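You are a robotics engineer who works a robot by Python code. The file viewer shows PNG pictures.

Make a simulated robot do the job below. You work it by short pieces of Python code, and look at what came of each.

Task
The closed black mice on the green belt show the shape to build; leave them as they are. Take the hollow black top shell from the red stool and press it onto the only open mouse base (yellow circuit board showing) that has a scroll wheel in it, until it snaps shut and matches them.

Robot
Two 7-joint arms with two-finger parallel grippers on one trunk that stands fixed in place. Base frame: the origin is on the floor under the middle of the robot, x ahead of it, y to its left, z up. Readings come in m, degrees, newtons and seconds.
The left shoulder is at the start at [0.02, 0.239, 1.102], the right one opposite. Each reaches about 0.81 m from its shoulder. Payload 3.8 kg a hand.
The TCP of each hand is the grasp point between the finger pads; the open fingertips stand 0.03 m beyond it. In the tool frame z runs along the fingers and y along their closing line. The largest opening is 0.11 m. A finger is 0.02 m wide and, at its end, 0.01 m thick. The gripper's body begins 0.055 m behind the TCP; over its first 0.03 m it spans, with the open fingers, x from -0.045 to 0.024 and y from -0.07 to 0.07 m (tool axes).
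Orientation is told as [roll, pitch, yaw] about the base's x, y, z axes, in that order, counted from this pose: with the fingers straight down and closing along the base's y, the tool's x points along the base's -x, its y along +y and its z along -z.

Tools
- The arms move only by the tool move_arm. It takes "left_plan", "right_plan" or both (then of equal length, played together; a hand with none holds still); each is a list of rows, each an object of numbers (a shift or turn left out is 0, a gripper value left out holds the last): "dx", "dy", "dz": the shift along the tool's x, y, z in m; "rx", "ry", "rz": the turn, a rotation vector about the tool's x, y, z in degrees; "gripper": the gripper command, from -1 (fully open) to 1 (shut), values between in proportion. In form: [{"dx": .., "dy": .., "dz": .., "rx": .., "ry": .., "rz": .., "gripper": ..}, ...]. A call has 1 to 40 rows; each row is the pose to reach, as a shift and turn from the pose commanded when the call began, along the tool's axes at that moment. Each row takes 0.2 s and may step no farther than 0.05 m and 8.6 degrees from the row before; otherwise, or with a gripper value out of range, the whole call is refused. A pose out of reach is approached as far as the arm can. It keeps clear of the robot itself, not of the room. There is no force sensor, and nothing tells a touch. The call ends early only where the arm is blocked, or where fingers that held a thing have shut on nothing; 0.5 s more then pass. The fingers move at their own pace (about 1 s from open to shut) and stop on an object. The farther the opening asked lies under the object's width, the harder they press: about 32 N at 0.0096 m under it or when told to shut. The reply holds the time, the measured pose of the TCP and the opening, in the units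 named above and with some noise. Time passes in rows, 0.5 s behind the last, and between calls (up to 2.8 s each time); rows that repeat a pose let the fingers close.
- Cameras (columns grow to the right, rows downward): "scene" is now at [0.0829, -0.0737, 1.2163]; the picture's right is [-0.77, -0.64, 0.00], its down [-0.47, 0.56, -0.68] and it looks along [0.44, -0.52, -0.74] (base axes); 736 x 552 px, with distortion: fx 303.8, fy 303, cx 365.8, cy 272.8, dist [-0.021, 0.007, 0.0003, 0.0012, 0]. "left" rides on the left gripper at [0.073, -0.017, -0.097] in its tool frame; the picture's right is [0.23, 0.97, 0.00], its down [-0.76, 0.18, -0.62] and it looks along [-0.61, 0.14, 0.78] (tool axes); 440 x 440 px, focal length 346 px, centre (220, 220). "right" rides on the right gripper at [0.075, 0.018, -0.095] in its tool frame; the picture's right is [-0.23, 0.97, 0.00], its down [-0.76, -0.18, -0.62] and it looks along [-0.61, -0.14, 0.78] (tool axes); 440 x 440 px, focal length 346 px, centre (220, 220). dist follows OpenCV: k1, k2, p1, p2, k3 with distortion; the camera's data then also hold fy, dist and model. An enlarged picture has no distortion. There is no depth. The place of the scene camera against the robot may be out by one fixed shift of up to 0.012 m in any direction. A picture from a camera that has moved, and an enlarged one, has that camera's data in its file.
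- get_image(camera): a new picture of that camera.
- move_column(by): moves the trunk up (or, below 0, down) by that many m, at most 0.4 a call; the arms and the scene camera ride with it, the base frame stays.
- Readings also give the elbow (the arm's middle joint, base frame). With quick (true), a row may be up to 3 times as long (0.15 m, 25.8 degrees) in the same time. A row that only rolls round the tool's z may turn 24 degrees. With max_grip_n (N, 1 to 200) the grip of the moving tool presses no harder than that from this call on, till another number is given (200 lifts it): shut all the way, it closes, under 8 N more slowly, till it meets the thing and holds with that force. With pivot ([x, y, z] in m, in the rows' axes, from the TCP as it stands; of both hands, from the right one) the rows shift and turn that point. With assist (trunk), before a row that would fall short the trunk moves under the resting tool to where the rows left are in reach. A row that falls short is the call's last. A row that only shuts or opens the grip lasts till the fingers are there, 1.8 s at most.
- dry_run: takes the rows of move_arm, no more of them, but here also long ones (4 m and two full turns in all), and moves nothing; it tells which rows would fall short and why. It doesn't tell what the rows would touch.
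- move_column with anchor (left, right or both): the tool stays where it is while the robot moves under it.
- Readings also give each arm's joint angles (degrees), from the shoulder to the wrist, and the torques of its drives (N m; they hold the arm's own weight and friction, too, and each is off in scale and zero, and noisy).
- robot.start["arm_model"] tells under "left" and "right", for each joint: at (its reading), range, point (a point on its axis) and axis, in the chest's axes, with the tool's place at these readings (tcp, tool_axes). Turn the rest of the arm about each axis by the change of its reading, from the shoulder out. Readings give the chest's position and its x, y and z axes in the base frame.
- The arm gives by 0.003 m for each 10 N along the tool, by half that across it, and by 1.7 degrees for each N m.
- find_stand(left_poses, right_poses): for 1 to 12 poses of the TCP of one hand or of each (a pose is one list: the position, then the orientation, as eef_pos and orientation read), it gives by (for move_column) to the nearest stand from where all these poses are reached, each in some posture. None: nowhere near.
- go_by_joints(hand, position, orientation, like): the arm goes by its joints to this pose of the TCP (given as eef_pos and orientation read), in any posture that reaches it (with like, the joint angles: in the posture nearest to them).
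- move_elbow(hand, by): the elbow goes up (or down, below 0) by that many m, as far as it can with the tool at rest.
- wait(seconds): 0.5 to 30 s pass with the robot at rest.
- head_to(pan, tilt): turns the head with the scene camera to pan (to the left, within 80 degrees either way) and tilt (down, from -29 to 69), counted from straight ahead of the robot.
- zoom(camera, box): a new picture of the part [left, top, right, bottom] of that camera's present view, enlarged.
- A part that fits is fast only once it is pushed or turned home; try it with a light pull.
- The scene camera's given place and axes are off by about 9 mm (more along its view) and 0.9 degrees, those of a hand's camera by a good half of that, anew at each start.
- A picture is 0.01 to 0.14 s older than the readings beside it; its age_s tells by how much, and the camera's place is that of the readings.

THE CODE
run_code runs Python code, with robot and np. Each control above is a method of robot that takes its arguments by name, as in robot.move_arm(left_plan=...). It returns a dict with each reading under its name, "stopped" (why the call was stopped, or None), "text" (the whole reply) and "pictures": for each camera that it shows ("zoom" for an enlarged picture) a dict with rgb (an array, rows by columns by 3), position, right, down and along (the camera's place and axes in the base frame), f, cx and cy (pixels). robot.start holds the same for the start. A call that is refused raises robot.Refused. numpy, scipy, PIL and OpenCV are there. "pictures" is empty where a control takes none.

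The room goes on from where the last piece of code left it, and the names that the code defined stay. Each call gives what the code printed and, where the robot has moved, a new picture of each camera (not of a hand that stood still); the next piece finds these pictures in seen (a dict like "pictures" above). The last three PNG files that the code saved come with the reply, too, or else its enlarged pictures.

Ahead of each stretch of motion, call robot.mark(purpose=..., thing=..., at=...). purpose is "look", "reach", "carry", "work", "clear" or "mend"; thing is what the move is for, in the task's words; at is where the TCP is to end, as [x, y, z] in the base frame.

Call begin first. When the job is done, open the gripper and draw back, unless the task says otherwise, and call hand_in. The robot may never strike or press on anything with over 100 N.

Request:
begin()

```text
The code runs in /workdir/runs/start0.
clock: 0.0
left_eef_pos: [0.4902, -0.0088, 1.0585]
left_orientation: [0.0, 0.0, 0.0]
left_opening: 0.1099
left_joint angles: [102.8, 4.8, -82.2, 66.4, -81.6, 103.0, -116.6]
left_joint torques: [18.31, -0.57, 6.28, -0.21, -0.25, -0.03, -0.21]
left_elbow: [0.3333, 0.236, 1.1764]
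right_eef_pos: [0.3108, -0.374, 0.9967]
right_orientation: [0.0, -0.1, 0.1]
right_opening: 0.1103
right_joint angles: [46.2, 75.4, -23.2, 126.6, 96.3, -115.1, 46.5]
right_joint torques: [7.75, 7.96, 6.81, 0.31, 0.07, 0.07, -0.05]
right_elbow: [0.1044, -0.5498, 1.0557]
trunk travel left (down, up): [-0.198, 0.372]
chest position: [0.0014, -0.0003, 1.1017]
chest axes: [[1.0, 0.0, 0.0], [0.0, 1.0, 0.0], [0.0, 0.0, 1.0]]
head pan, tilt: [-49.9, 47.3]
at 0 s; pictures: scene, right, left
```

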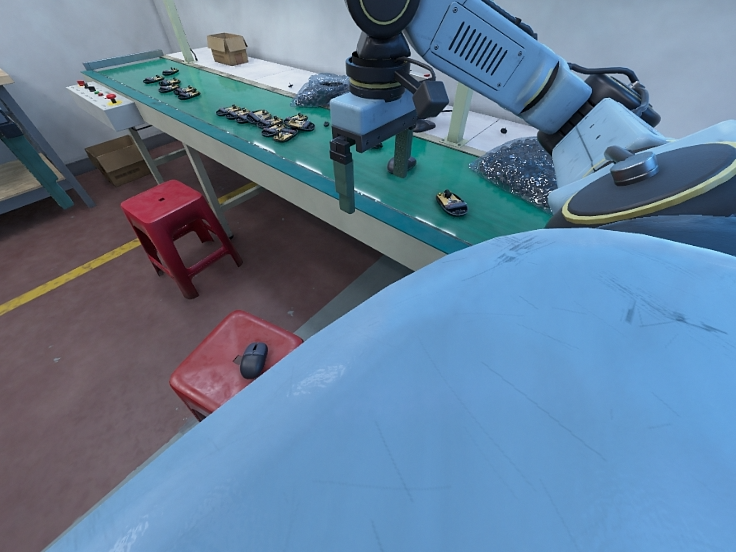

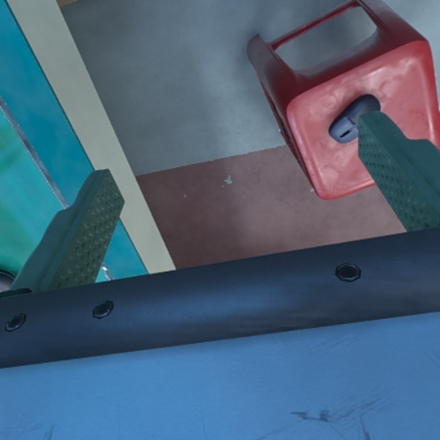

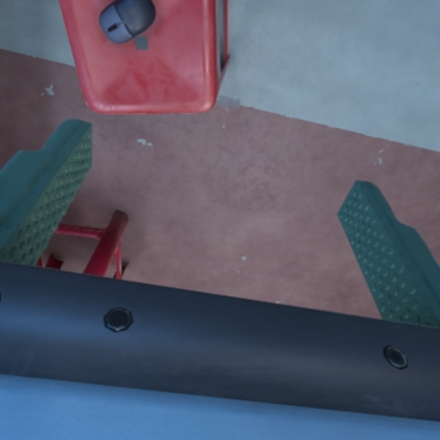

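```python
import json
print(robot.start.keys())
for k,v in robot.start['pictures'].items():
    print(k,{a:(b if a!='rgb' else b.shape) for a,b in v.items()})
print(robot.start['arm_model'])
print(robot.start['text'])
print([m for m in dir(robot) if not m.startswith('_')])
```

```text
dict_keys(['stopped', 'text', 'clock', 'left_eef_pos', 'left_orientation', 'left_opening', 'left_joint angles', 'left_joint torques', 'left_elbow', 'right_eef_pos', 'right_orientation', 'right_opening', 'right_joint angles', 'right_joint torques', 'right_elbow', 'trunk travel left (down, up)', 'chest position', 'chest axes', 'head pan, tilt', 'pictures', 'arm_model'])
scene {'position': array([ 0.0829, -0.0737,  1.2163]), 'right': array([-0.7653, -0.6437,  0.    ]), 'down': array([-0.4732,  0.5627, -0.6779]), 'along': array([ 0.4363, -0.5188, -0.7352]), 'f': 303.8, 'cx': 365.8, 'cy': 272.8, 'fy': 303.0, 'dist': array([-0.021 ,  0.007 ,  0.0003,  0.0012,  0.    ]), 'model': 'radial', 'age_s': 0.042, 'rgb': (552, 736, 3)}
right {'position': array([ 0.2357, -0.3571,  1.0924]), 'right': array([ 0.2258,  0.9742, -0.0032]), 'down': array([ 0.7613, -0.1744,  0.6245]), 'along': array([ 0.6078, -0.1435, -0.781 ]), 'f': 346.2, 'cx': 220.0, 'cy': 220.0, 'age_s': 0.039, 'rgb': (440, 440, 3)}
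left {'position': array([ 0.4174, -0.0242,  1.1566]), 'right': array([-2.265e-01,  9.740e-01, -5.000e-04]), 'down': array([0.7621, 0.1776, 0.6226]), 'along': array([ 0.6065,  0.1407, -0.7826]), 'f': 346.2, 'cx': 220.0, 'cy': 220.0, 'age_s': 0.043, 'rgb': (440, 440, 3)}
{'left': {'at': [102.77, 4.83, -82.24, 66.38, -81.62, 103.04, -116.62], 'range': [[-66.0, 170.0], [-23.0, 147.0], [-147.0, 147.0], [2.0, 144.0], [-164.0, 164.0], [-115.0, 115.0], [-172.0, 172.0]], 'point': [[0.02, 0.1698, 0.0], [0.02, 0.2388, 0.0], [0.114, 0.2469, 0.0213], [0.3348, 0.2367, 0.0754], [0.4021, 0.1678, 0.1011], [0.4905, -0.0085, 0.1468], [0.4904, -0.0085, 0.0918]], 'axis': [[0.0, -1.0, 0.0], [-0.221, 0.0, 0.9753], [-0.9718, -0.0841, -0.2202], [0.23, -0.1345, -0.9638], [-0.4365, 0.8709, -0.2257], [0.894, 0.448, -0.0004], [0.0003, 0.0002, 1.0]], 'slides': [False, False, False, False, False, False, False], 'tcp': [0.4904, -0.0085, -0.0432], 'tool_axes': [[-1.0, 0.0001, 0.0003], [0.0001, 1.0, -0.0002], [-0.0003, -0.0002, -1.0]]}, 'right': {'at': [46.21, 75.45, -23.19, 126.61, 96.26, -115.15, 46.46], 'range': [[-66.0, 170.0], [-23.0, 147.0], [-147.0, 147.0], [2.0, 144.0], [-164.0, 164.0], [-115.0, 115.0], [-172.0, 172.0]], 'point': [[0.02, -0.1698, 0.0], [0.02, -0.2388, 0.0], [0.0375, -0.3324, -0.0168], [0.1054, -0.5479, -0.0442], [0.1852, -0.5066, -0.0009], [0.3113, -0.3738, 0.0851], [0.3113, -0.3738, 0.0301]], 'axis': [[0.0, -1.0, 0.0], [-0.692, 0.0, -0.7219], [0.1814, -0.9679, -0.1739], [-0.3698, -0.231, 0.9], [0.6233, 0.6566, 0.4246], [0.7252, -0.6885, 0.0], [-0.0002, -0.0003, -1.0]], 'slides': [False, False, False, False, False, False, False], 'tcp': [0.3113, -0.3738, -0.1049], 'tool_axes': [[-1.0, -0.0005, 0.0002], [-0.0005, 1.0, -0.0003], [-0.0002, -0.0003, -1.0]]}}
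clock: 0.0
left_eef_pos: [0.4902, -0.0088, 1.0585]
left_orientation: [0.0, 0.0, 0.0]
left_opening: 0.1099
left_joint angles: [102.8, 4.8, -82.2, 66.4, -81.6, 103.0, -116.6]
left_joint torques: [18.31, -0.57, 6.28, -0.21, -0.25, -0.03, -0.21]
left_elbow: [0.3333, 0.236, 1.1764]
right_eef_pos: [0.3108, -0.374, 0.9967]
right_orientation: [0.0, -0.1, 0.1]
right_opening: 0.1103
right_joint angles: [46.2, 75.4, -23.2, 126.6, 96.3, -115.1, 46.5]
right_joint torques: [7.75, 7.96, 6.81, 0.31, 0.07, 0.07, -0.05]
right_elbow: [0.1044, -0.5498, 1.0557]
trunk travel left (down, up): [-0.198, 0.372]
chest position: [0.0014, -0.0003, 1.1017]
chest axes: [[1.0, 0.0, 0.0], [0.0, 1.0, 0.0], [0.0, 0.0, 1.0]]
head pan, tilt: [-49.9, 47.3]
['Refused', 'start']
at 0 s; pictures: none, as the robot has not moved
```

```python
from PIL import Image
import cv2
def save(p,name,scale=1):
    im=Image.fromarray(p['rgb'] if isinstance(p,dict) else p)
    if scale!=1: im=im.resize((int(im.width*scale),int(im.height*scale)),Image.LANCZOS)
    im.save(name)
P={}
def zm(cam,box,name):
    r=robot.zoom(camera=cam,box=box); p=r['pictures']['zoom']; P[name]=p; save(p,name+'.png'); print(name,{a:(b if a!='rgb' else b.shape) for a,b in p.items()}); return p
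zm('scene',[200,70,340,175],'z1');
zm('scene',[380,140,520,245],'z2');
zm('scene',[195,310,315,400],'z3');
```

```text
z1 {'position': array([ 0.0829, -0.0737,  1.2163]), 'right': array([-0.7653, -0.6437,  0.    ]), 'down': array([-0.4732,  0.5627, -0.6779]), 'along': array([ 0.4363, -0.5188, -0.7352]), 'f': 1548.6, 'cx': 863.3, 'cy': 1051.4, 'age_s': 0.042, 'rgb': (550, 736, 3)}
z2 {'position': array([ 0.0829, -0.0737,  1.2163]), 'right': array([-0.7653, -0.6437,  0.    ]), 'down': array([-0.4732,  0.5627, -0.6779]), 'along': array([ 0.4363, -0.5188, -0.7352]), 'f': 1572.9, 'cx': -70.5, 'cy': 694.5, 'age_s': 0.042, 'rgb': (550, 736, 3)}
z3 {'position': array([ 0.0829, -0.0737,  1.2163]), 'right': array([-0.7653, -0.6437,  0.    ]), 'down': array([-0.4732,  0.5627, -0.6779]), 'along': array([ 0.4363, -0.5188, -0.7352]), 'f': 1829.8, 'cx': 1041.1, 'cy': -225.1, 'age_s': 0.042, 'rgb': (550, 736, 3)}
at 0 s; pictures: z1.png, z2.png, z3.png
```

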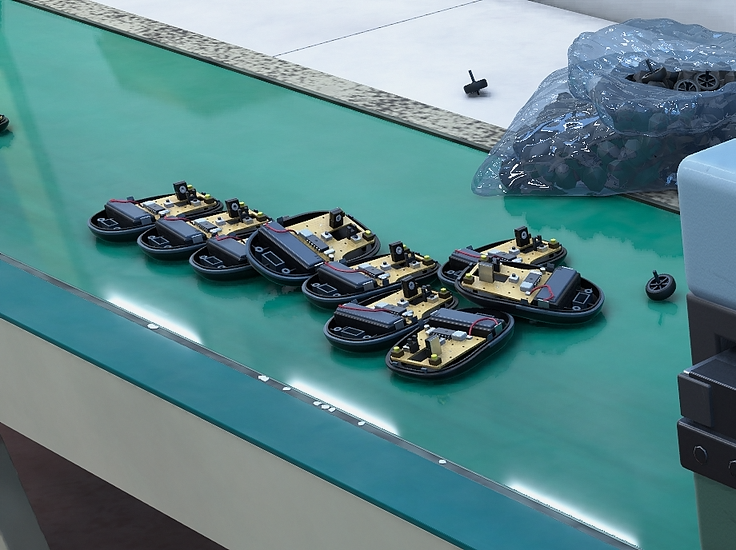

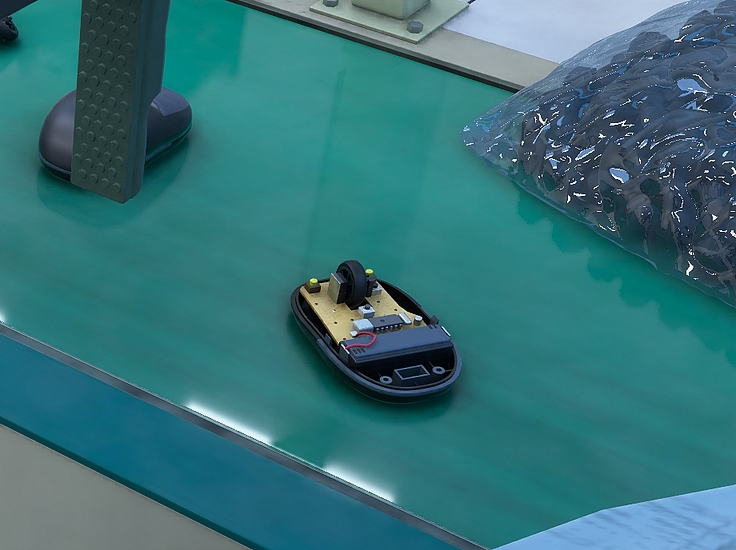

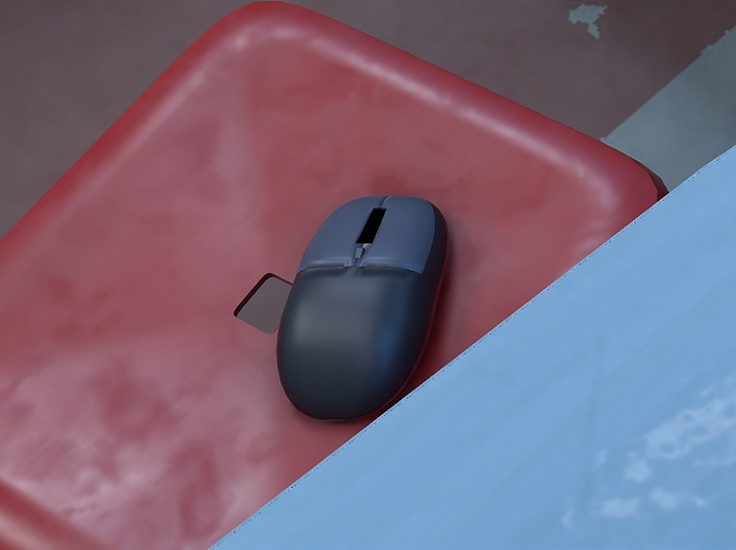

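```python
zm('scene',[415,175,490,231],'z4');
zm('right',[315,80,395,160],'z5');
zm('left',[88,0,168,80],'z6');
```

```text
z4 {'position': array([ 0.0829, -0.0737,  1.2163]), 'right': array([-0.7653, -0.6437,  0.    ]), 'down': array([-0.4732,  0.5627, -0.6779]), 'along': array([ 0.4363, -0.5188, -0.7352]), 'f': 2953.5, 'cx': -477.1, 'cy': 958.1, 'age_s': 0.042, 'rgb': (550, 736, 3)}
z5 {'position': array([ 0.2357, -0.3571,  1.0924]), 'right': array([ 0.2258,  0.9742, -0.0032]), 'down': array([ 0.7613, -0.1744,  0.6245]), 'along': array([ 0.6078, -0.1435, -0.781 ]), 'f': 1904.2, 'cx': -522.5, 'cy': 770.0, 'age_s': 0.039, 'rgb': (440, 440, 3)}
z6 {'position': array([ 0.4174, -0.0242,  1.1566]), 'right': array([-2.265e-01,  9.740e-01, -5.000e-04]), 'down': array([0.7621, 0.1776, 0.6226]), 'along': array([ 0.6065,  0.1407, -0.7826]), 'f': 1904.2, 'cx': 726.0, 'cy': 1210.0, 'age_s': 0.043, 'rgb': (440, 440, 3)}
at 0 s; pictures: z4.png, z5.png, z6.png
```

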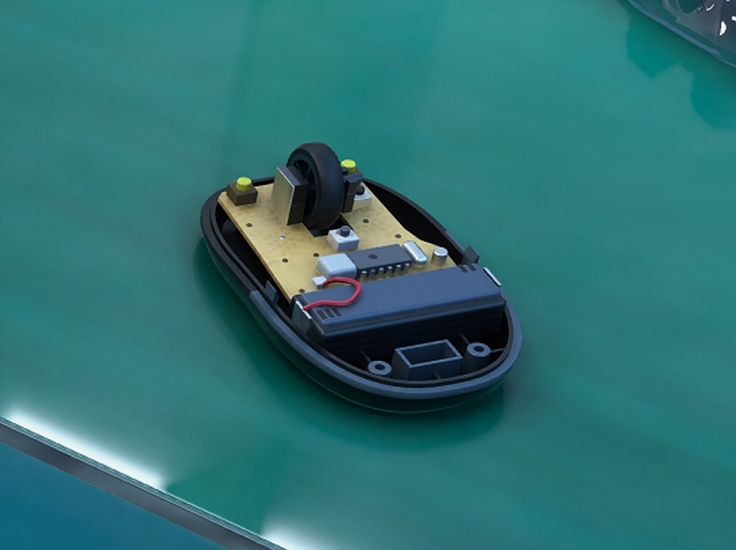

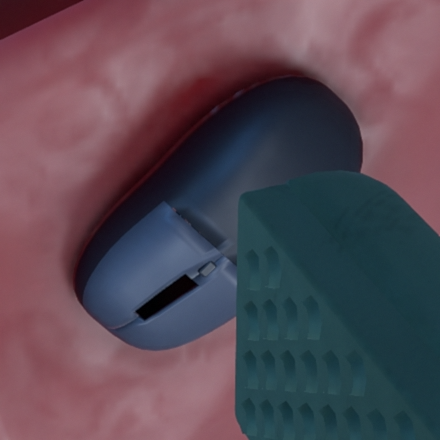

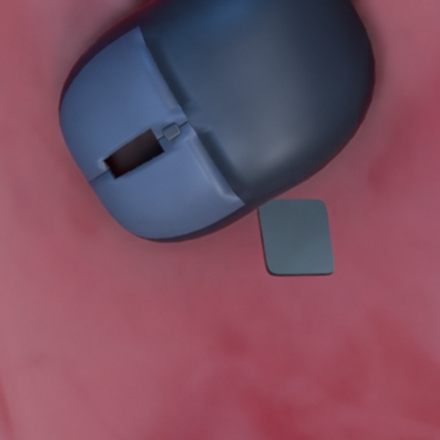

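```python
np.set_printoptions(precision=4,suppress=True)
def ray(p,u,v):
    if 'dist' in p and p.get('dist') is not None:
        K=np.array([[p['f'],0,p['cx']],[0,p.get('fy',p['f']),p['cy']],[0,0,1]])
        x,y=cv2.undistortPoints(np.array([[[u,v]]],float),K,np.array(p['dist'])).ravel()
    else:
        x=(u-p['cx'])/p['f']; y=(v-p['cy'])/p['f']
    d=p['along']+x*p['right']+y*p['down']
    return np.array(p['position']),d/np.linalg.norm(d)
def tri(obs):
    A=np.zeros((3,3));b=np.zeros(3);R=[]
    for p,u,v in obs:
        o,d=ray(p,u,v);M=np.eye(3)-np.outer(d,d);A+=M;b+=M@o;R.append((o,M))
    X=np.linalg.solve(A,b)
    return X,[round(float(np.linalg.norm(M@(X-o))),4) for o,M in R]
def onz(p,u,v,z):
    o,d=ray(p,u,v);return o+d*(z-o[2])/d[2]
def proj(p,X):
    X=np.atleast_2d(X)-p['position'];z=X@p['along']
    return np.stack([p['cx']+p['f']*(X@p['right'])/z,p['cy']+p.get('fy',p['f'])*(X@p['down'])/z],-1)
print(tri([(P['z3'],359,253),(P['z5'],207,269),(P['z6'],172,131)]))
print(tri([(P['z3'],371,225),(P['z5'],167,297),(P['z6'],134,153)]))
print(tri([(P['z5'],207,269),(P['z6'],172,131)]))
print('hole',tri([(P['z3'],235,315),(P['z6'],331,273)]),tri([(P['z3'],271,273),(P['z6'],269,274)]))
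S0=robot.start['pictures']
for z in (0.7,0.75,0.8,0.85):
    print(z,onz(P['z4'],360,290,z),onz(P['z4'],230,185,z),onz(P['z4'],455,395,z), onz(S0['scene'],413,270,z),onz(S0['scene'],135,103,z))
```

```text
(array([ 0.5627, -0.1759,  0.4747]), [0.0069, 0.0042, 0.0054])
(array([ 0.5725, -0.1882,  0.4707]), [0.007, 0.0044, 0.0054])
(array([ 0.5649, -0.1733,  0.4614]), [0.0002, 0.0002])
hole (array([ 0.598 , -0.1251,  0.4543]), [0.005, 0.005]) (array([ 0.6034, -0.1465,  0.4535]), [0.0058, 0.0058])
0.7 [ 0.3726 -0.8089  0.7   ] [ 0.4318 -0.8329  0.7   ] [ 0.3257 -0.7802  0.7   ] [ 0.3108 -0.5157  0.7   ] [ 2.0016 -0.5792  0.7   ]
0.75 [ 0.3445 -0.7377  0.75  ] [ 0.398  -0.7594  0.75  ] [ 0.3022 -0.7118  0.75  ] [ 0.2887 -0.4729  0.75  ] [ 1.8158 -0.5302  0.75  ]
0.8 [ 0.3165 -0.6665  0.8   ] [ 0.3642 -0.6859  0.8   ] [ 0.2787 -0.6434  0.8   ] [ 0.2667 -0.4301  0.8   ] [ 1.6299 -0.4813  0.8   ]
0.85 [ 0.2884 -0.5953  0.85  ] [ 0.3305 -0.6124  0.85  ] [ 0.2552 -0.575   0.85  ] [ 0.2446 -0.3873  0.85  ] [ 1.4441 -0.4323  0.85  ]
at 0 s; pictures: none, as the robot has not moved
```

```python
zm('right',[0,120,180,300],'z7');
zm('scene',[290,100,450,220],'z8');
zm('right',[0,0,160,160],'z9');
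```

```text
z7 {'position': array([ 0.2357, -0.3571,  1.0924]), 'right': array([ 0.2258,  0.9742, -0.0032]), 'down': array([ 0.7613, -0.1744,  0.6245]), 'along': array([ 0.6078, -0.1435, -0.781 ]), 'f': 846.3, 'cx': 537.8, 'cy': 244.4, 'age_s': 0.039, 'rgb': (440, 440, 3)}
z8 {'position': array([ 0.0829, -0.0737,  1.2163]), 'right': array([-0.7653, -0.6437,  0.    ]), 'down': array([-0.4732,  0.5627, -0.6779]), 'along': array([ 0.4363, -0.5188, -0.7352]), 'f': 1372.6, 'cx': 349.7, 'cy': 789.5, 'age_s': 0.042, 'rgb': (550, 736, 3)}
z9 {'position': array([ 0.2357, -0.3571,  1.0924]), 'right': array([ 0.2258,  0.9742, -0.0032]), 'down': array([ 0.7613, -0.1744,  0.6245]), 'along': array([ 0.6078, -0.1435, -0.781 ]), 'f': 952.1, 'cx': 605.0, 'cy': 605.0, 'age_s': 0.039, 'rgb': (440, 440, 3)}
at 0 s; pictures: z7.png, z8.png, z9.png
```

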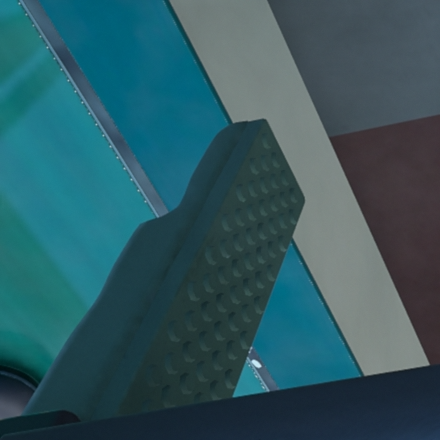

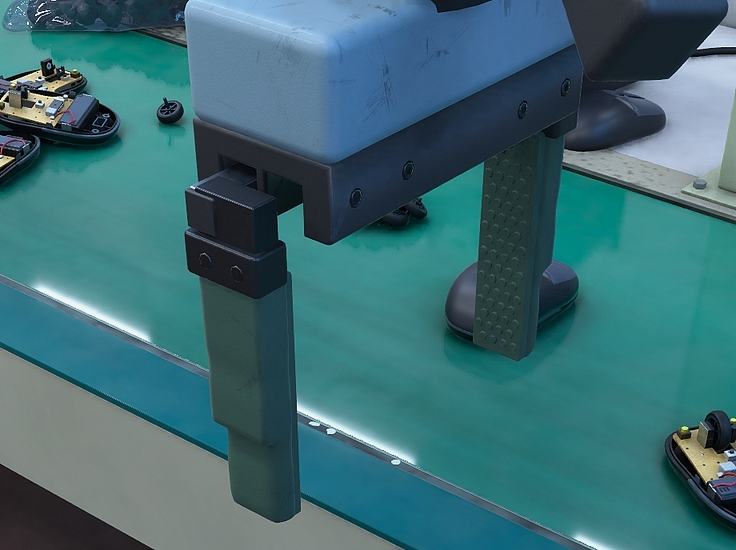

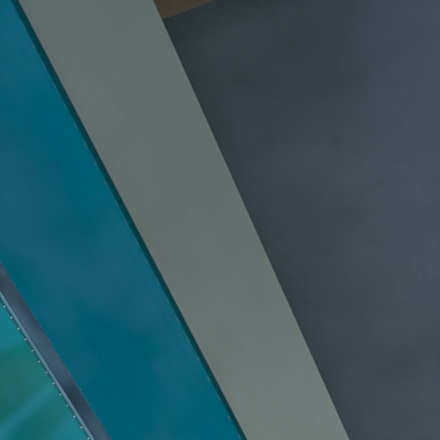

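```python
print(tri([(P['z7'],256,364),(P['z8'],396,462)]))
for z in (0.72,0.74,0.76,0.78,0.8,0.82):
    print(z,'scene',onz(P['z8'],0,345,z)[:2],onz(P['z8'],395,549,z)[:2],'right',onz(P['z9'],20,0,z)[:2],onz(P['z7'],365,375,z)[:2])
```

```text
(array([ 0.4462, -0.5275,  0.8417]), [0.0158, 0.0158])
0.72 scene [ 0.8379 -0.5906] [ 0.4806 -0.5879] right [ 0.231 -0.557] [ 0.6055 -0.5582]
0.74 scene [ 0.8075 -0.5697] [ 0.4646 -0.5672] right [ 0.2313 -0.5463] [ 0.5856 -0.5474]
0.76 scene [ 0.7771 -0.5489] [ 0.4485 -0.5464] right [ 0.2315 -0.5355] [ 0.5658 -0.5366]
0.78 scene [ 0.7467 -0.5281] [ 0.4325 -0.5257] right [ 0.2318 -0.5248] [ 0.5459 -0.5258]
0.8 scene [ 0.7162 -0.5072] [ 0.4165 -0.505 ] right [ 0.232  -0.5141] [ 0.526 -0.515]
0.82 scene [ 0.6858 -0.4864] [ 0.4005 -0.4843] right [ 0.2323 -0.5033] [ 0.5062 -0.5042]
at 0 s; pictures: none, as the robot has not moved
```

```python
print(robot.find_stand(right_poses=[[0.557,-0.163,0.465,0,0,-51]])['text'])
print(robot.find_stand(right_poses=[[0.557,-0.163,0.45,0,0,-51]])['text'])
print(robot.find_stand(right_poses=[[0.32,-0.68,0.815,0,0,-30],[0.32,-0.68,0.92,0,0,-30]])['text'])
print(robot.find_stand(right_poses=[[0.557,-0.163,0.465,0,0,-51],[0.32,-0.68,0.815,0,0,-30],[0.32,-0.68,0.9,0,0,-30]])['text'])
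for z in (0.78,0.79):
    print(z,onz(P['z4'],380,368,z),onz(P['z4'],478,350,z),onz(P['z4'],244,183,z+0.01),onz(P['z4'],348,164,z+0.01))
for nm in ('z3','z5','z6'):
    save(P[nm],nm+'b.png',2)
```

```text
by: None
by: None
by: 0.0
by: None
0.78 [ 0.3075 -0.6688  0.78  ] [ 0.2926 -0.6911  0.78  ] [ 0.3687 -0.7037  0.79  ] [ 0.3525 -0.729   0.79  ]
0.79 [ 0.3024 -0.6551  0.79  ] [ 0.2878 -0.6769  0.79  ] [ 0.362 -0.689  0.8  ] [ 0.3462 -0.7136  0.8   ]
at 0 s; pictures: scene, z3b.png, z5b.png, z6b.png
```

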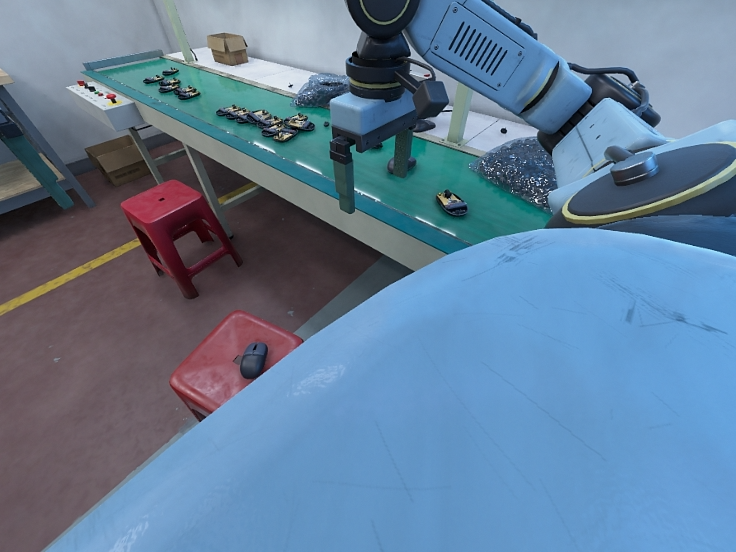

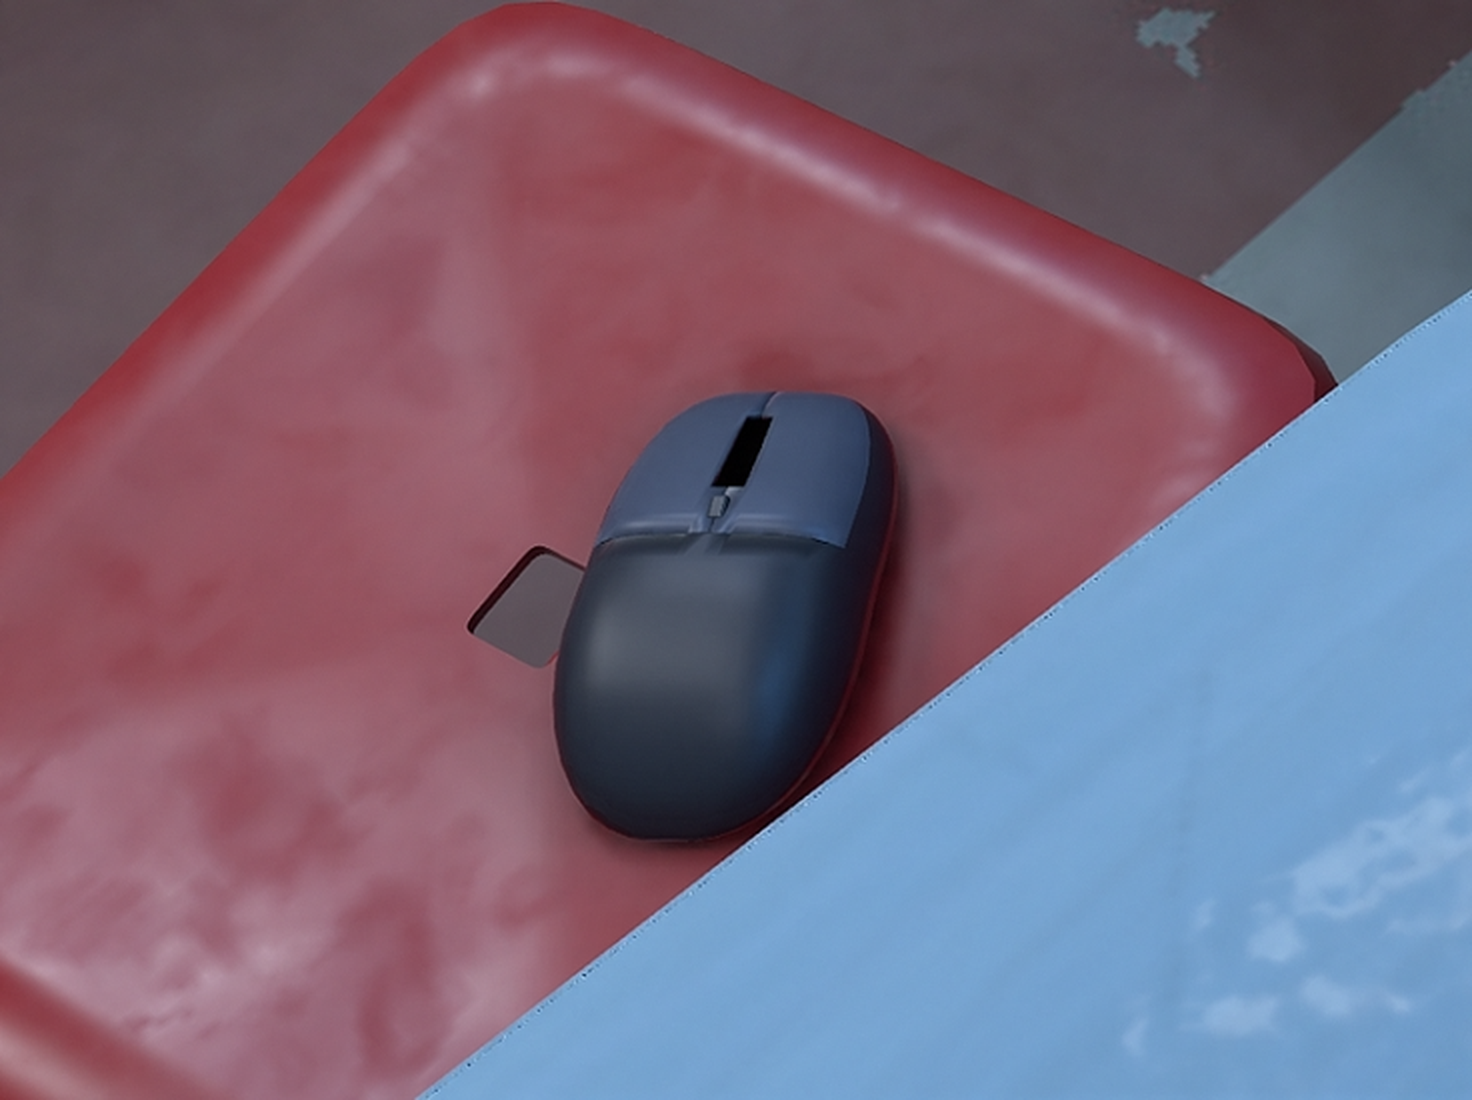

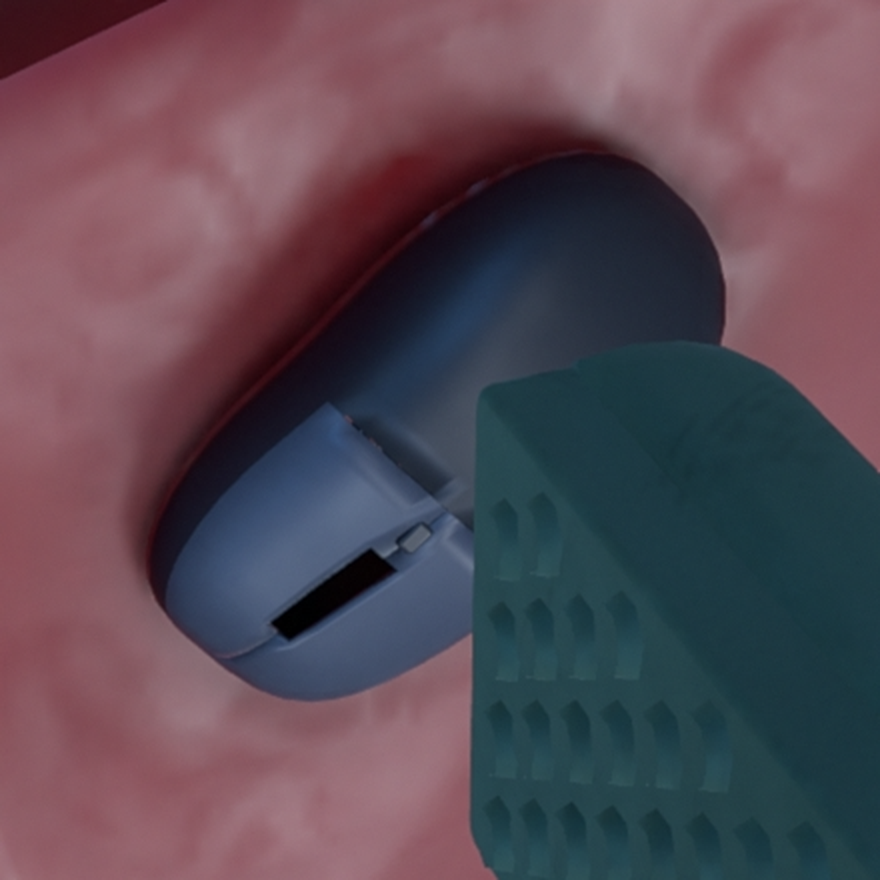

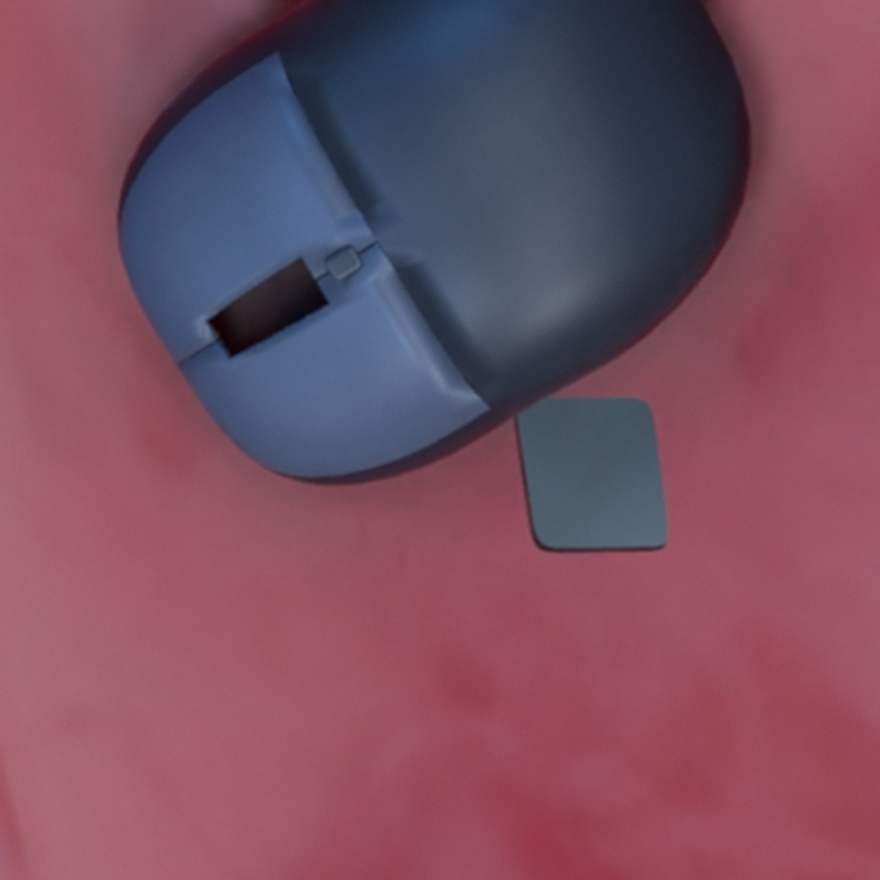

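```python
from scipy.spatial.transform import Rotation as Rot
from scipy.optimize import least_squares
AM=robot.start['arm_model']
R0=np.diag([-1.,1,-1])
def Rof(o): return Rot.from_euler('xyz',o,degrees=True).as_matrix()@R0
def oof(R): return Rot.from_matrix(R@R0.T).as_euler('xyz',degrees=True)
def fk(q,side='right',chest=np.array([0.0014,-0.0003,1.1017])):
    m=AM[side];R=np.eye(3);t=np.zeros(3);pts=[]
    for i in range(7):
        a=np.array(m['axis'][i]);a=a/np.linalg.norm(a);p=np.array(m['point'][i])
        pts.append(R@p+t+chest)
        Ri=Rot.from_rotvec(a*np.radians(q[i]-m['at'][i])).as_matrix()
        t=R@(p-Ri@p)+t;R=R@Ri
    return R@np.array(m['tcp'])+t+chest,R@np.array(m['tool_axes']).T,np.array(pts)
q0=np.array(AM['right']['at'])
for e in (2,10,20,30,40,60):
    q=q0.copy();q[3]=e;_,_,pts=fk(q);print(e,np.linalg.norm(pts[5]-pts[1]))
def Ryp(yaw,pitch,roll=0): return Rof([roll,pitch,yaw])
for pitch in (0,-5,-10,-15,-20,-25,-30):
    R=Ryp(-51,pitch); tip=np.array([0.557,-0.163,0.44]); tcp=tip-0.027*R[:,2]
    w=tcp-0.19*R[:,2]
    print(pitch,R[:,2],np.linalg.norm(w-np.array([0.0214,-0.239,0.9037])),robot.find_stand(right_poses=[[*map(float,tcp),0,pitch,-51]])['text'])
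```

```text
2 0.6208629274530669
10 0.6227303031767698
20 0.6208051769047235
30 0.6141628732119457
40 0.6028541921370987
60 0.566618851140901
0 [ 0.  0. -1.] 0.594562233916686 by: None
-5 [ 0.0548 -0.0677 -0.9962] 0.5863058092778324 by: None
-10 [ 0.1093 -0.1349 -0.9848] 0.5793190463887726 by: None
-15 [ 0.1629 -0.2011 -0.9659] 0.5737023591397906 by: None
-20 [ 0.2152 -0.2658 -0.9397] 0.5695395575436402 by: None
-25 [ 0.266  -0.3284 -0.9063] 0.5668946191534481 by: None
-30 [ 0.3147 -0.3886 -0.866 ] 0.5658090470093073 by: None
at 0 s; pictures: scene
```

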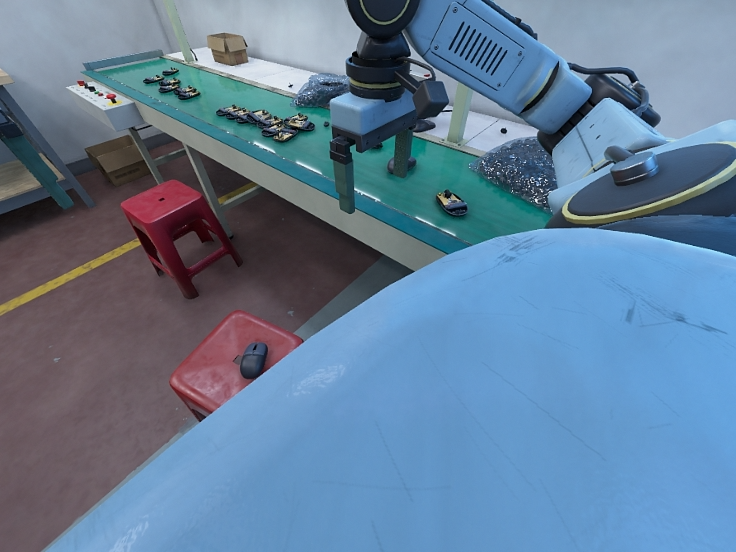

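```python
for z in (0.47,0.48,0.5,0.52,0.55,0.6,0.65,0.7):
    print(z,[robot.find_stand(right_poses=[[0.557,-0.163,z,0,0,y]])['text'] for y in (-51,129,0)])
def rowto(p0,Rr0,p,R,g=None):
    d=Rr0.T@(np.array(p)-p0); rv=Rot.from_matrix(Rr0.T@R).as_rotvec(degrees=True)
    r=dict(dx=float(d[0]),dy=float(d[1]),dz=float(d[2]),rx=float(rv[0]),ry=float(rv[1]),rz=float(rv[2]))
    if g is not None: r['gripper']=float(g)
    return r
p0=np.array(robot.start['right_eef_pos']);Rr0=Rof([0,0,0])
print(robot.dry_run(right_plan=[rowto(p0,Rr0,[0.557,-0.163,0.85],Ryp(-51,0)),rowto(p0,Rr0,[0.557,-0.163,0.467+0.198],Ryp(-51,0))])['text'])
print(robot.dry_run(right_plan=[rowto(p0,Rr0,[0.557,-0.163,0.467],Ryp(-51,0))])['text'])
```

```text
0.47 ['by: None', 'by: None', 'by: None']
0.48 ['by: None', 'by: None', 'by: None']
0.5 ['by: None', 'by: None', 'by: None']
0.52 ['by: None', 'by: None', 'by: None']
0.55 ['by: None', 'by: None', 'by: None']
0.6 ['by: -0.1', 'by: -0.1', 'by: -0.1']
0.65 ['by: -0.1', 'by: -0.1', 'by: -0.1']
0.7 ['by: -0.1', 'by: -0.1', 'by: -0.1']
every row is in reach
right hand would fall short: row 1 (row 1: the arm is stretched; short by 0.091 m and 8.0 degrees; the last pose is in reach with the trunk moved by -0.15 m; with assist the robot looks for a place from which the rows are in reach)
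at 0 s; pictures: scene
```

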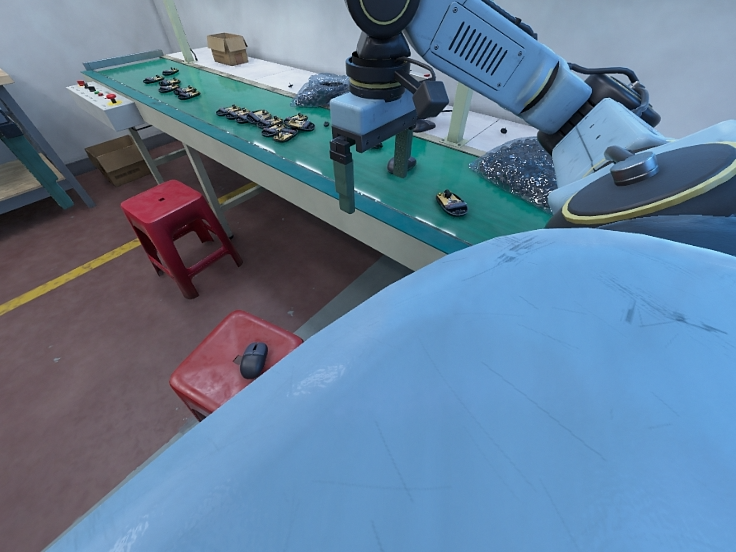

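```python
F={'sFL':[('z3',746,416),('z5',288,641),('z6',230,357)],'sFR':[('z3',771,417),('z5',271,623),('z6',207,322)],
'sRL':[('z3',711,486),('z5',397,570),('z6',328,303)],'sRR':[('z3',740,487),('z5',370,548),('z6',301,257)],
'dpi':[('z3',718,504),('z5',415,538),('z6',343,263)],'pR':[('z3',846,547),('z5',329,402),('z6',278,53)]}
for k,o in F.items():
    print(k,tri([(P[n],u/2,v/2) for n,u,v in o]),tri([(P[n],u/2,v/2) for n,u,v in o[1:]]))
for nm,a,b in (('z6',(278,53),(489,407)),('z3',(846,547),(595,545))):
    A=onz(P[nm],a[0]/2,a[1]/2,0.462);B=onz(P[nm],b[0]/2,b[1]/2,0.462);d=B-A
    print(nm,A,B,np.linalg.norm(d),np.degrees(np.arctan2(d[1],d[0]))-90)
print(onz(P['z3'],650/2,838/2,0.447),onz(P['z3'],778/2,392/2,0.46))
print(onz(P['z5'],680/2,195/2,0.447),onz(P['z5'],215/2,656/2,0.46))
```

```text
sFL (array([ 0.5825, -0.195 ,  0.4657]), [0.0069, 0.0043, 0.0052]) (array([ 0.5849, -0.1928,  0.4523]), [0.0, 0.0])
sFR (array([ 0.5777, -0.1983,  0.4665]), [0.0067, 0.0042, 0.005]) (array([ 0.58  , -0.1962,  0.4538]), [0.0002, 0.0002])
sRL (array([ 0.5693, -0.1782,  0.4727]), [0.0068, 0.0043, 0.0052]) (array([ 0.5715, -0.1758,  0.4596]), [0.0001, 0.0001])
sRR (array([ 0.564 , -0.1826,  0.4728]), [0.0067, 0.0043, 0.0051]) (array([ 0.566 , -0.1804,  0.4598]), [0.0001, 0.0001])
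dpi (array([ 0.5626, -0.1759,  0.4754]), [0.007, 0.0043, 0.0055]) (array([ 0.5648, -0.1733,  0.4617]), [0.0, 0.0])
pR (array([ 0.5372, -0.1887,  0.4688]), [0.0068, 0.0038, 0.0056]) (array([ 0.539 , -0.1861,  0.4557]), [0.0002, 0.0002])
z6 [ 0.5378 -0.1845  0.462 ] [ 0.5805 -0.1488  0.462 ] 0.055644919269199504 -50.10022642850314
z3 [ 0.5469 -0.1951  0.462 ] [ 0.5904 -0.1592  0.462 ] 0.05637581236714622 -50.42784944570591
[ 0.5326 -0.1281  0.447 ] [ 0.5922 -0.2094  0.46  ]
[ 0.5196 -0.1259  0.447 ] [ 0.5807 -0.2075  0.46  ]
at 0 s; pictures: none, as the robot has not moved
```

```python
def mosaic(cam,n=4):
    s=440//n; out=np.zeros((440*n,440*n,3),np.uint8); acc=[]
    for j in range(n):
        for i in range(n):
            r=robot.zoom(camera=cam,box=[i*s,j*s,(i+1)*s,(j+1)*s]);p=r['pictures']['zoom']
            out[j*440:(j+1)*440,i*440:(i+1)*440]=p['rgb']; acc.append(p)
            if i==0 and j==0: q=dict(p); r0=r
    for k in ('position','right','down','along'): q[k]=np.mean([a[k] for a in acc],0)
    q['rgb']=out; q['sd']=np.std([a['position'] for a in acc],0)
    return q,r0
M={}
M['r0'],r=mosaic('right'); print({k:v for k,v in M['r0'].items() if k!='rgb'}); print(r['text'])
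M['l0'],r=mosaic('left')
save(M['r0'],'r0.png')
```

```text
{'position': array([ 0.2357, -0.3571,  1.0924]), 'right': array([ 0.2258,  0.9742, -0.0032]), 'down': array([ 0.7613, -0.1744,  0.6245]), 'along': array([ 0.6078, -0.1435, -0.781 ]), 'f': 1384.9, 'cx': 880.0, 'cy': 880.0, 'age_s': 0.039, 'sd': array([0., 0., 0.])}
4.00 times; it has an f, cx and cy of its own
at 0 s; pictures: r0.png
```

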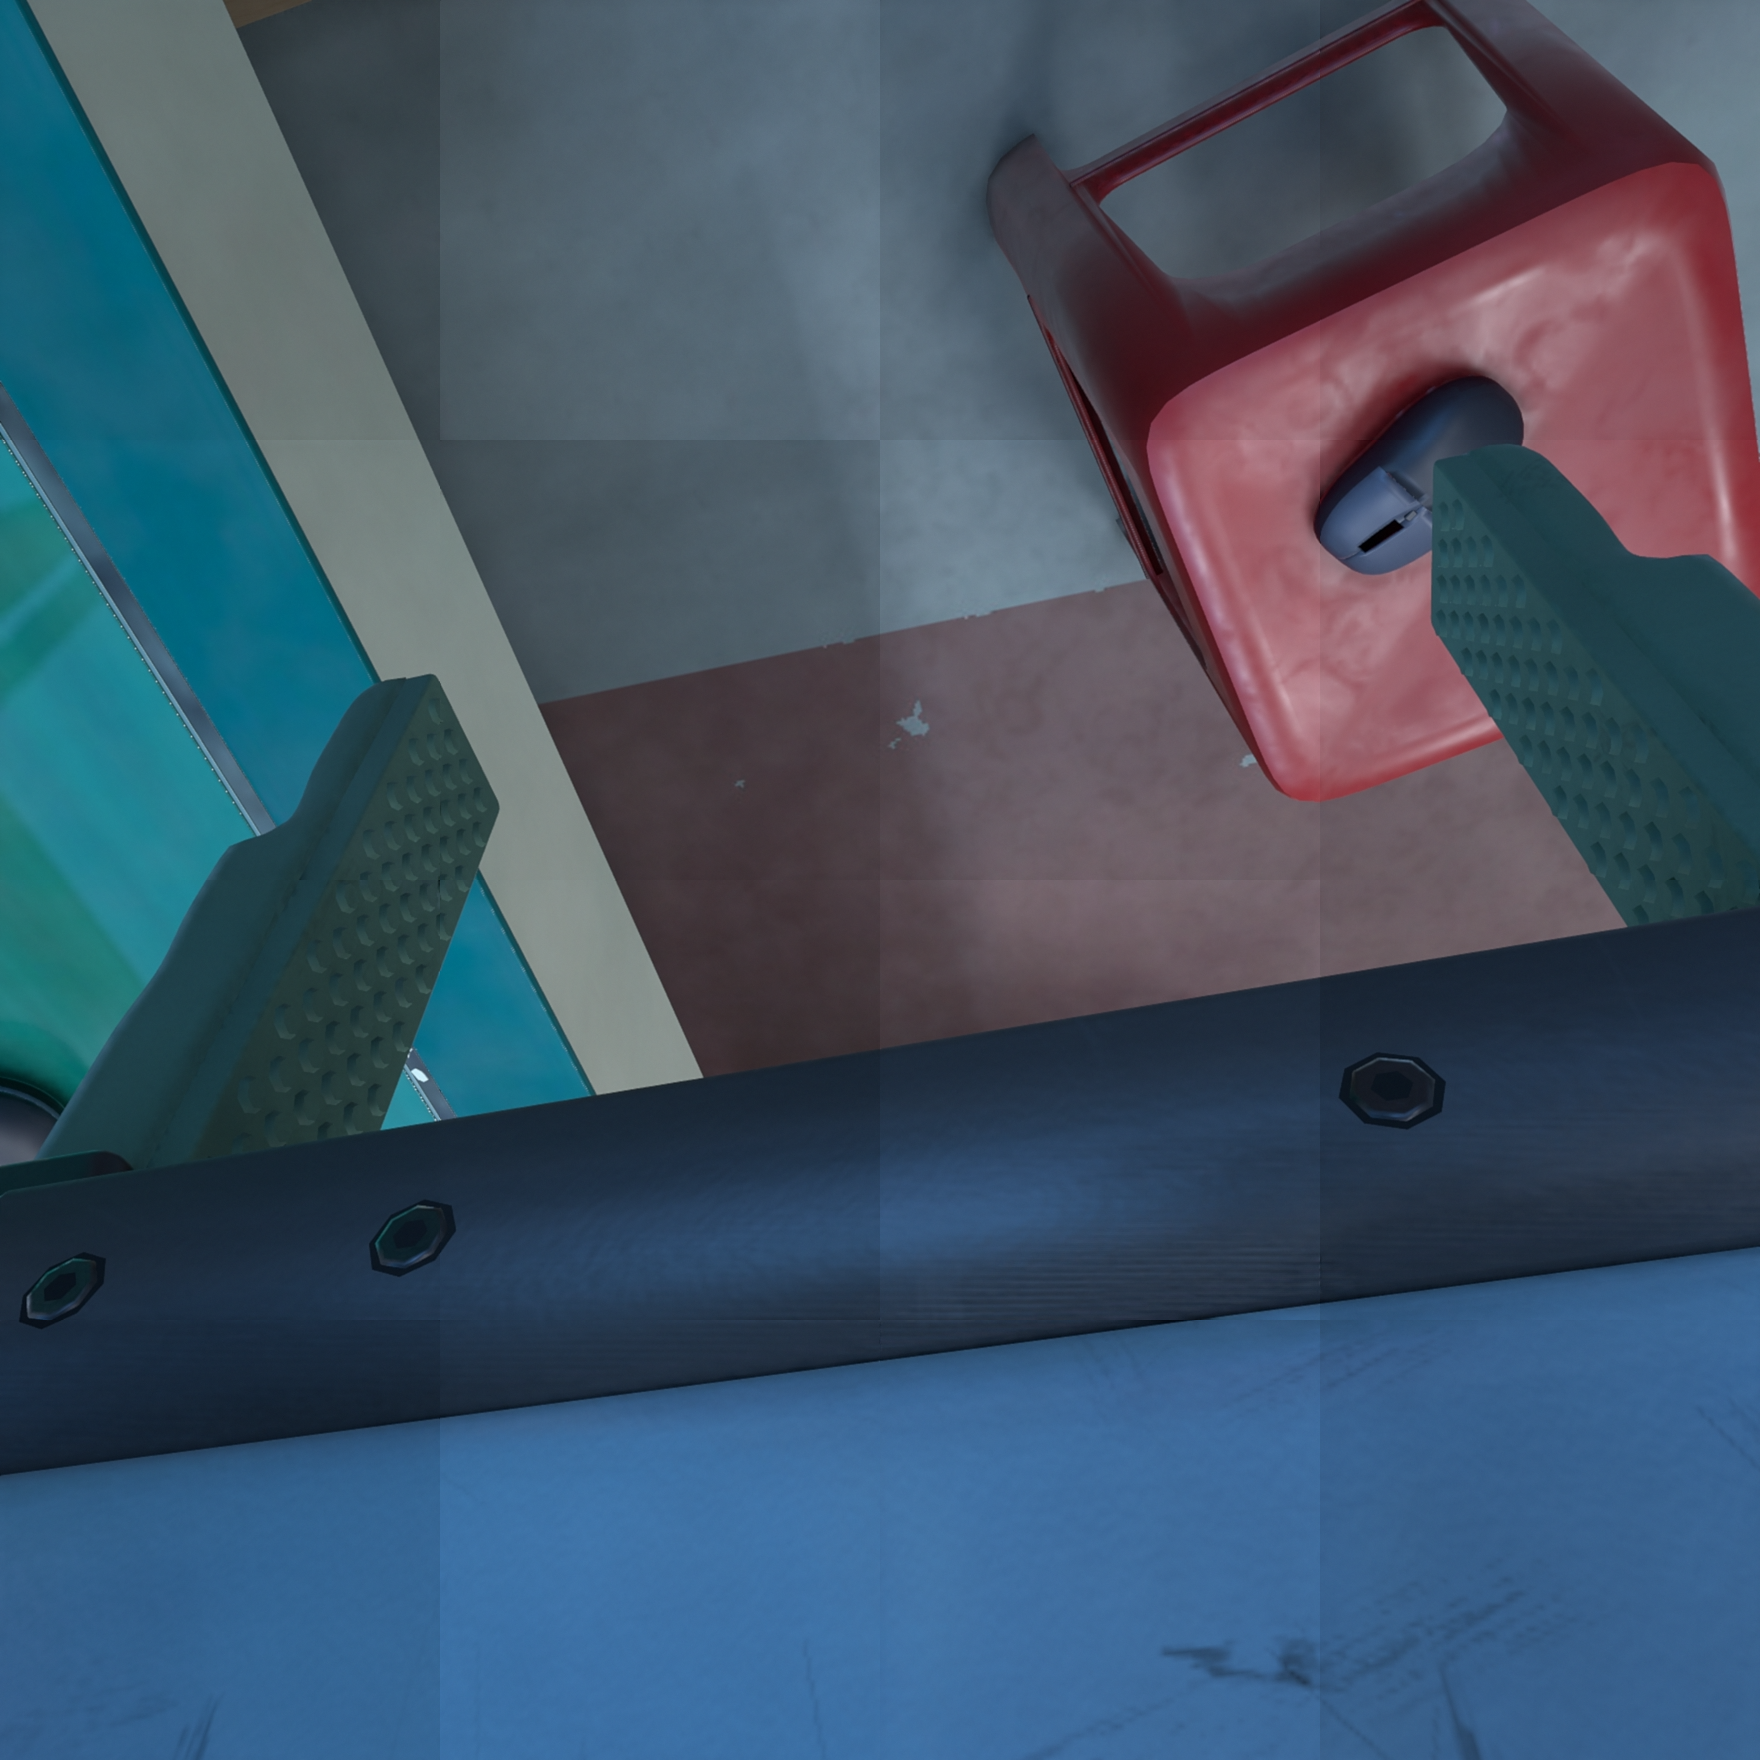

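```python
from scipy.spatial.transform import Slerp
from scipy.interpolate import CubicSpline
cmd={'p':np.array([0.3110,-0.374,0.9967]),'R':Rof([0,0,0]),'g':-1.0}
LOG=[]
def gof(w): return 1-2*w/0.11
def plan(pts,R1=None,g1=None,n=None,vmax=0.04,wmax=7.0):
    pts=np.vstack([cmd['p']]+[np.array(p,float) for p in pts]); R1=cmd['R'] if R1 is None else R1
    s=np.r_[0,np.cumsum(np.linalg.norm(np.diff(pts,axis=0),axis=1)+1e-9)];L=s[-1]
    cs=CubicSpline(s/L,pts,bc_type='natural')
    ang=np.degrees(Rot.from_matrix(cmd['R'].T@R1).magnitude())
    if n is None: n=int(max(2,np.ceil(1.5*L/vmax),np.ceil(1.5*ang/wmax)))
    sl=Slerp([0,1],Rot.from_matrix([cmd['R'],R1]));rows=[]
    for k in range(1,n+1):
        t=k/n;u=min(1,3*t*t-2*t**3)
        rows.append(rowto(cmd['p'],cmd['R'],cs(u),sl(u).as_matrix(),None if g1 is None else cmd['g']+(g1-cmd['g'])*u))
    return rows,pts[-1],R1,g1
def show(r):
    for k in ('stopped','clock','right_eef_pos','right_orientation','right_opening','right_joint angles','right_joint torques','right_elbow','chest position','trunk travel left (down, up)'): print(k,r.get(k))
def go(pl,**kw):
    rows,p,R,g=pl
    r=robot.move_arm(right_plan=rows,**kw)
    cmd['p']=np.array(p);cmd['R']=R
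    if g is not None: cmd['g']=g
    LOG.append((dict(cmd),r));show(r);print('cmd',cmd['p'],oof(cmd['R']));return r
pl=plan([[0.44,-0.285,0.865],[0.555,-0.163,0.79]],Ryp(-50.3,0),gof(0.088))
d=robot.dry_run(right_plan=pl[0]);print(len(pl[0]),d['text'])
if 'every row' in d['text']:
    robot.mark(purpose='reach',thing='hollow black top shell on the red stool',at=[0.555,-0.163,0.47])
    r=go(pl);print(r['text'])
    M['r1'],_=mosaic('right');M['r1']['r']=r;save(M['r1'],'r1.png')
```

```text
15 every row is in reach
stopped None
clock 3.4
right_eef_pos [0.5544, -0.1632, 0.7895]
right_orientation [0.0, 0.0, -50.2]
right_opening 0.0899
right_joint angles [61.5, 19.6, -59.2, 65.8, 57.2, -95.7, 87.3]
right_joint torques [16.98, 0.94, 6.1, 4.16, 0.0, 0.15, -0.08]
right_elbow [0.2991, -0.3245, 0.9674]
chest position [0.0014, -0.0001, 1.1015]
trunk travel left (down, up) [-0.198, 0.372]
cmd [ 0.555 -0.163  0.79 ] [  0.    0.  -50.3]
clock: 3.4
left_eef_pos: [0.4902, -0.0087, 1.0585]
left_orientation: [0.0, 0.0, 0.0]
left_opening: 0.1099
left_joint angles: [102.8, 4.8, -82.2, 66.4, -81.6, 103.1, -116.6]
left_joint torques: [18.51, -0.39, 6.38, -0.08, -0.19, -0.02, -0.26]
left_elbow: [0.3333, 0.236, 1.1764]
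right_eef_pos: [0.5544, -0.1632, 0.7895]
right_orientation: [0.0, 0.0, -50.2]
right_opening: 0.0899
right_joint angles: [61.5, 19.6, -59.2, 65.8, 57.2, -95.7, 87.3]
right_joint torques: [16.98, 0.94, 6.1, 4.16, 0.0, 0.15, -0.08]
right_elbow: [0.2991, -0.3245, 0.9674]
right joints allow a turn about the tool's z of: [130.0, -260.0]
trunk travel left (down, up): [-0.198, 0.372]
chest position: [0.0014, -0.0001, 1.1015]
chest axes: [[1.0, 0.0, -0.0001], [0.0, 1.0, -0.0002], [0.0001, 0.0002, 1.0]]
head pan, tilt: [-49.9, 47.3]
at 3 s; pictures: scene, right, r1.png
```

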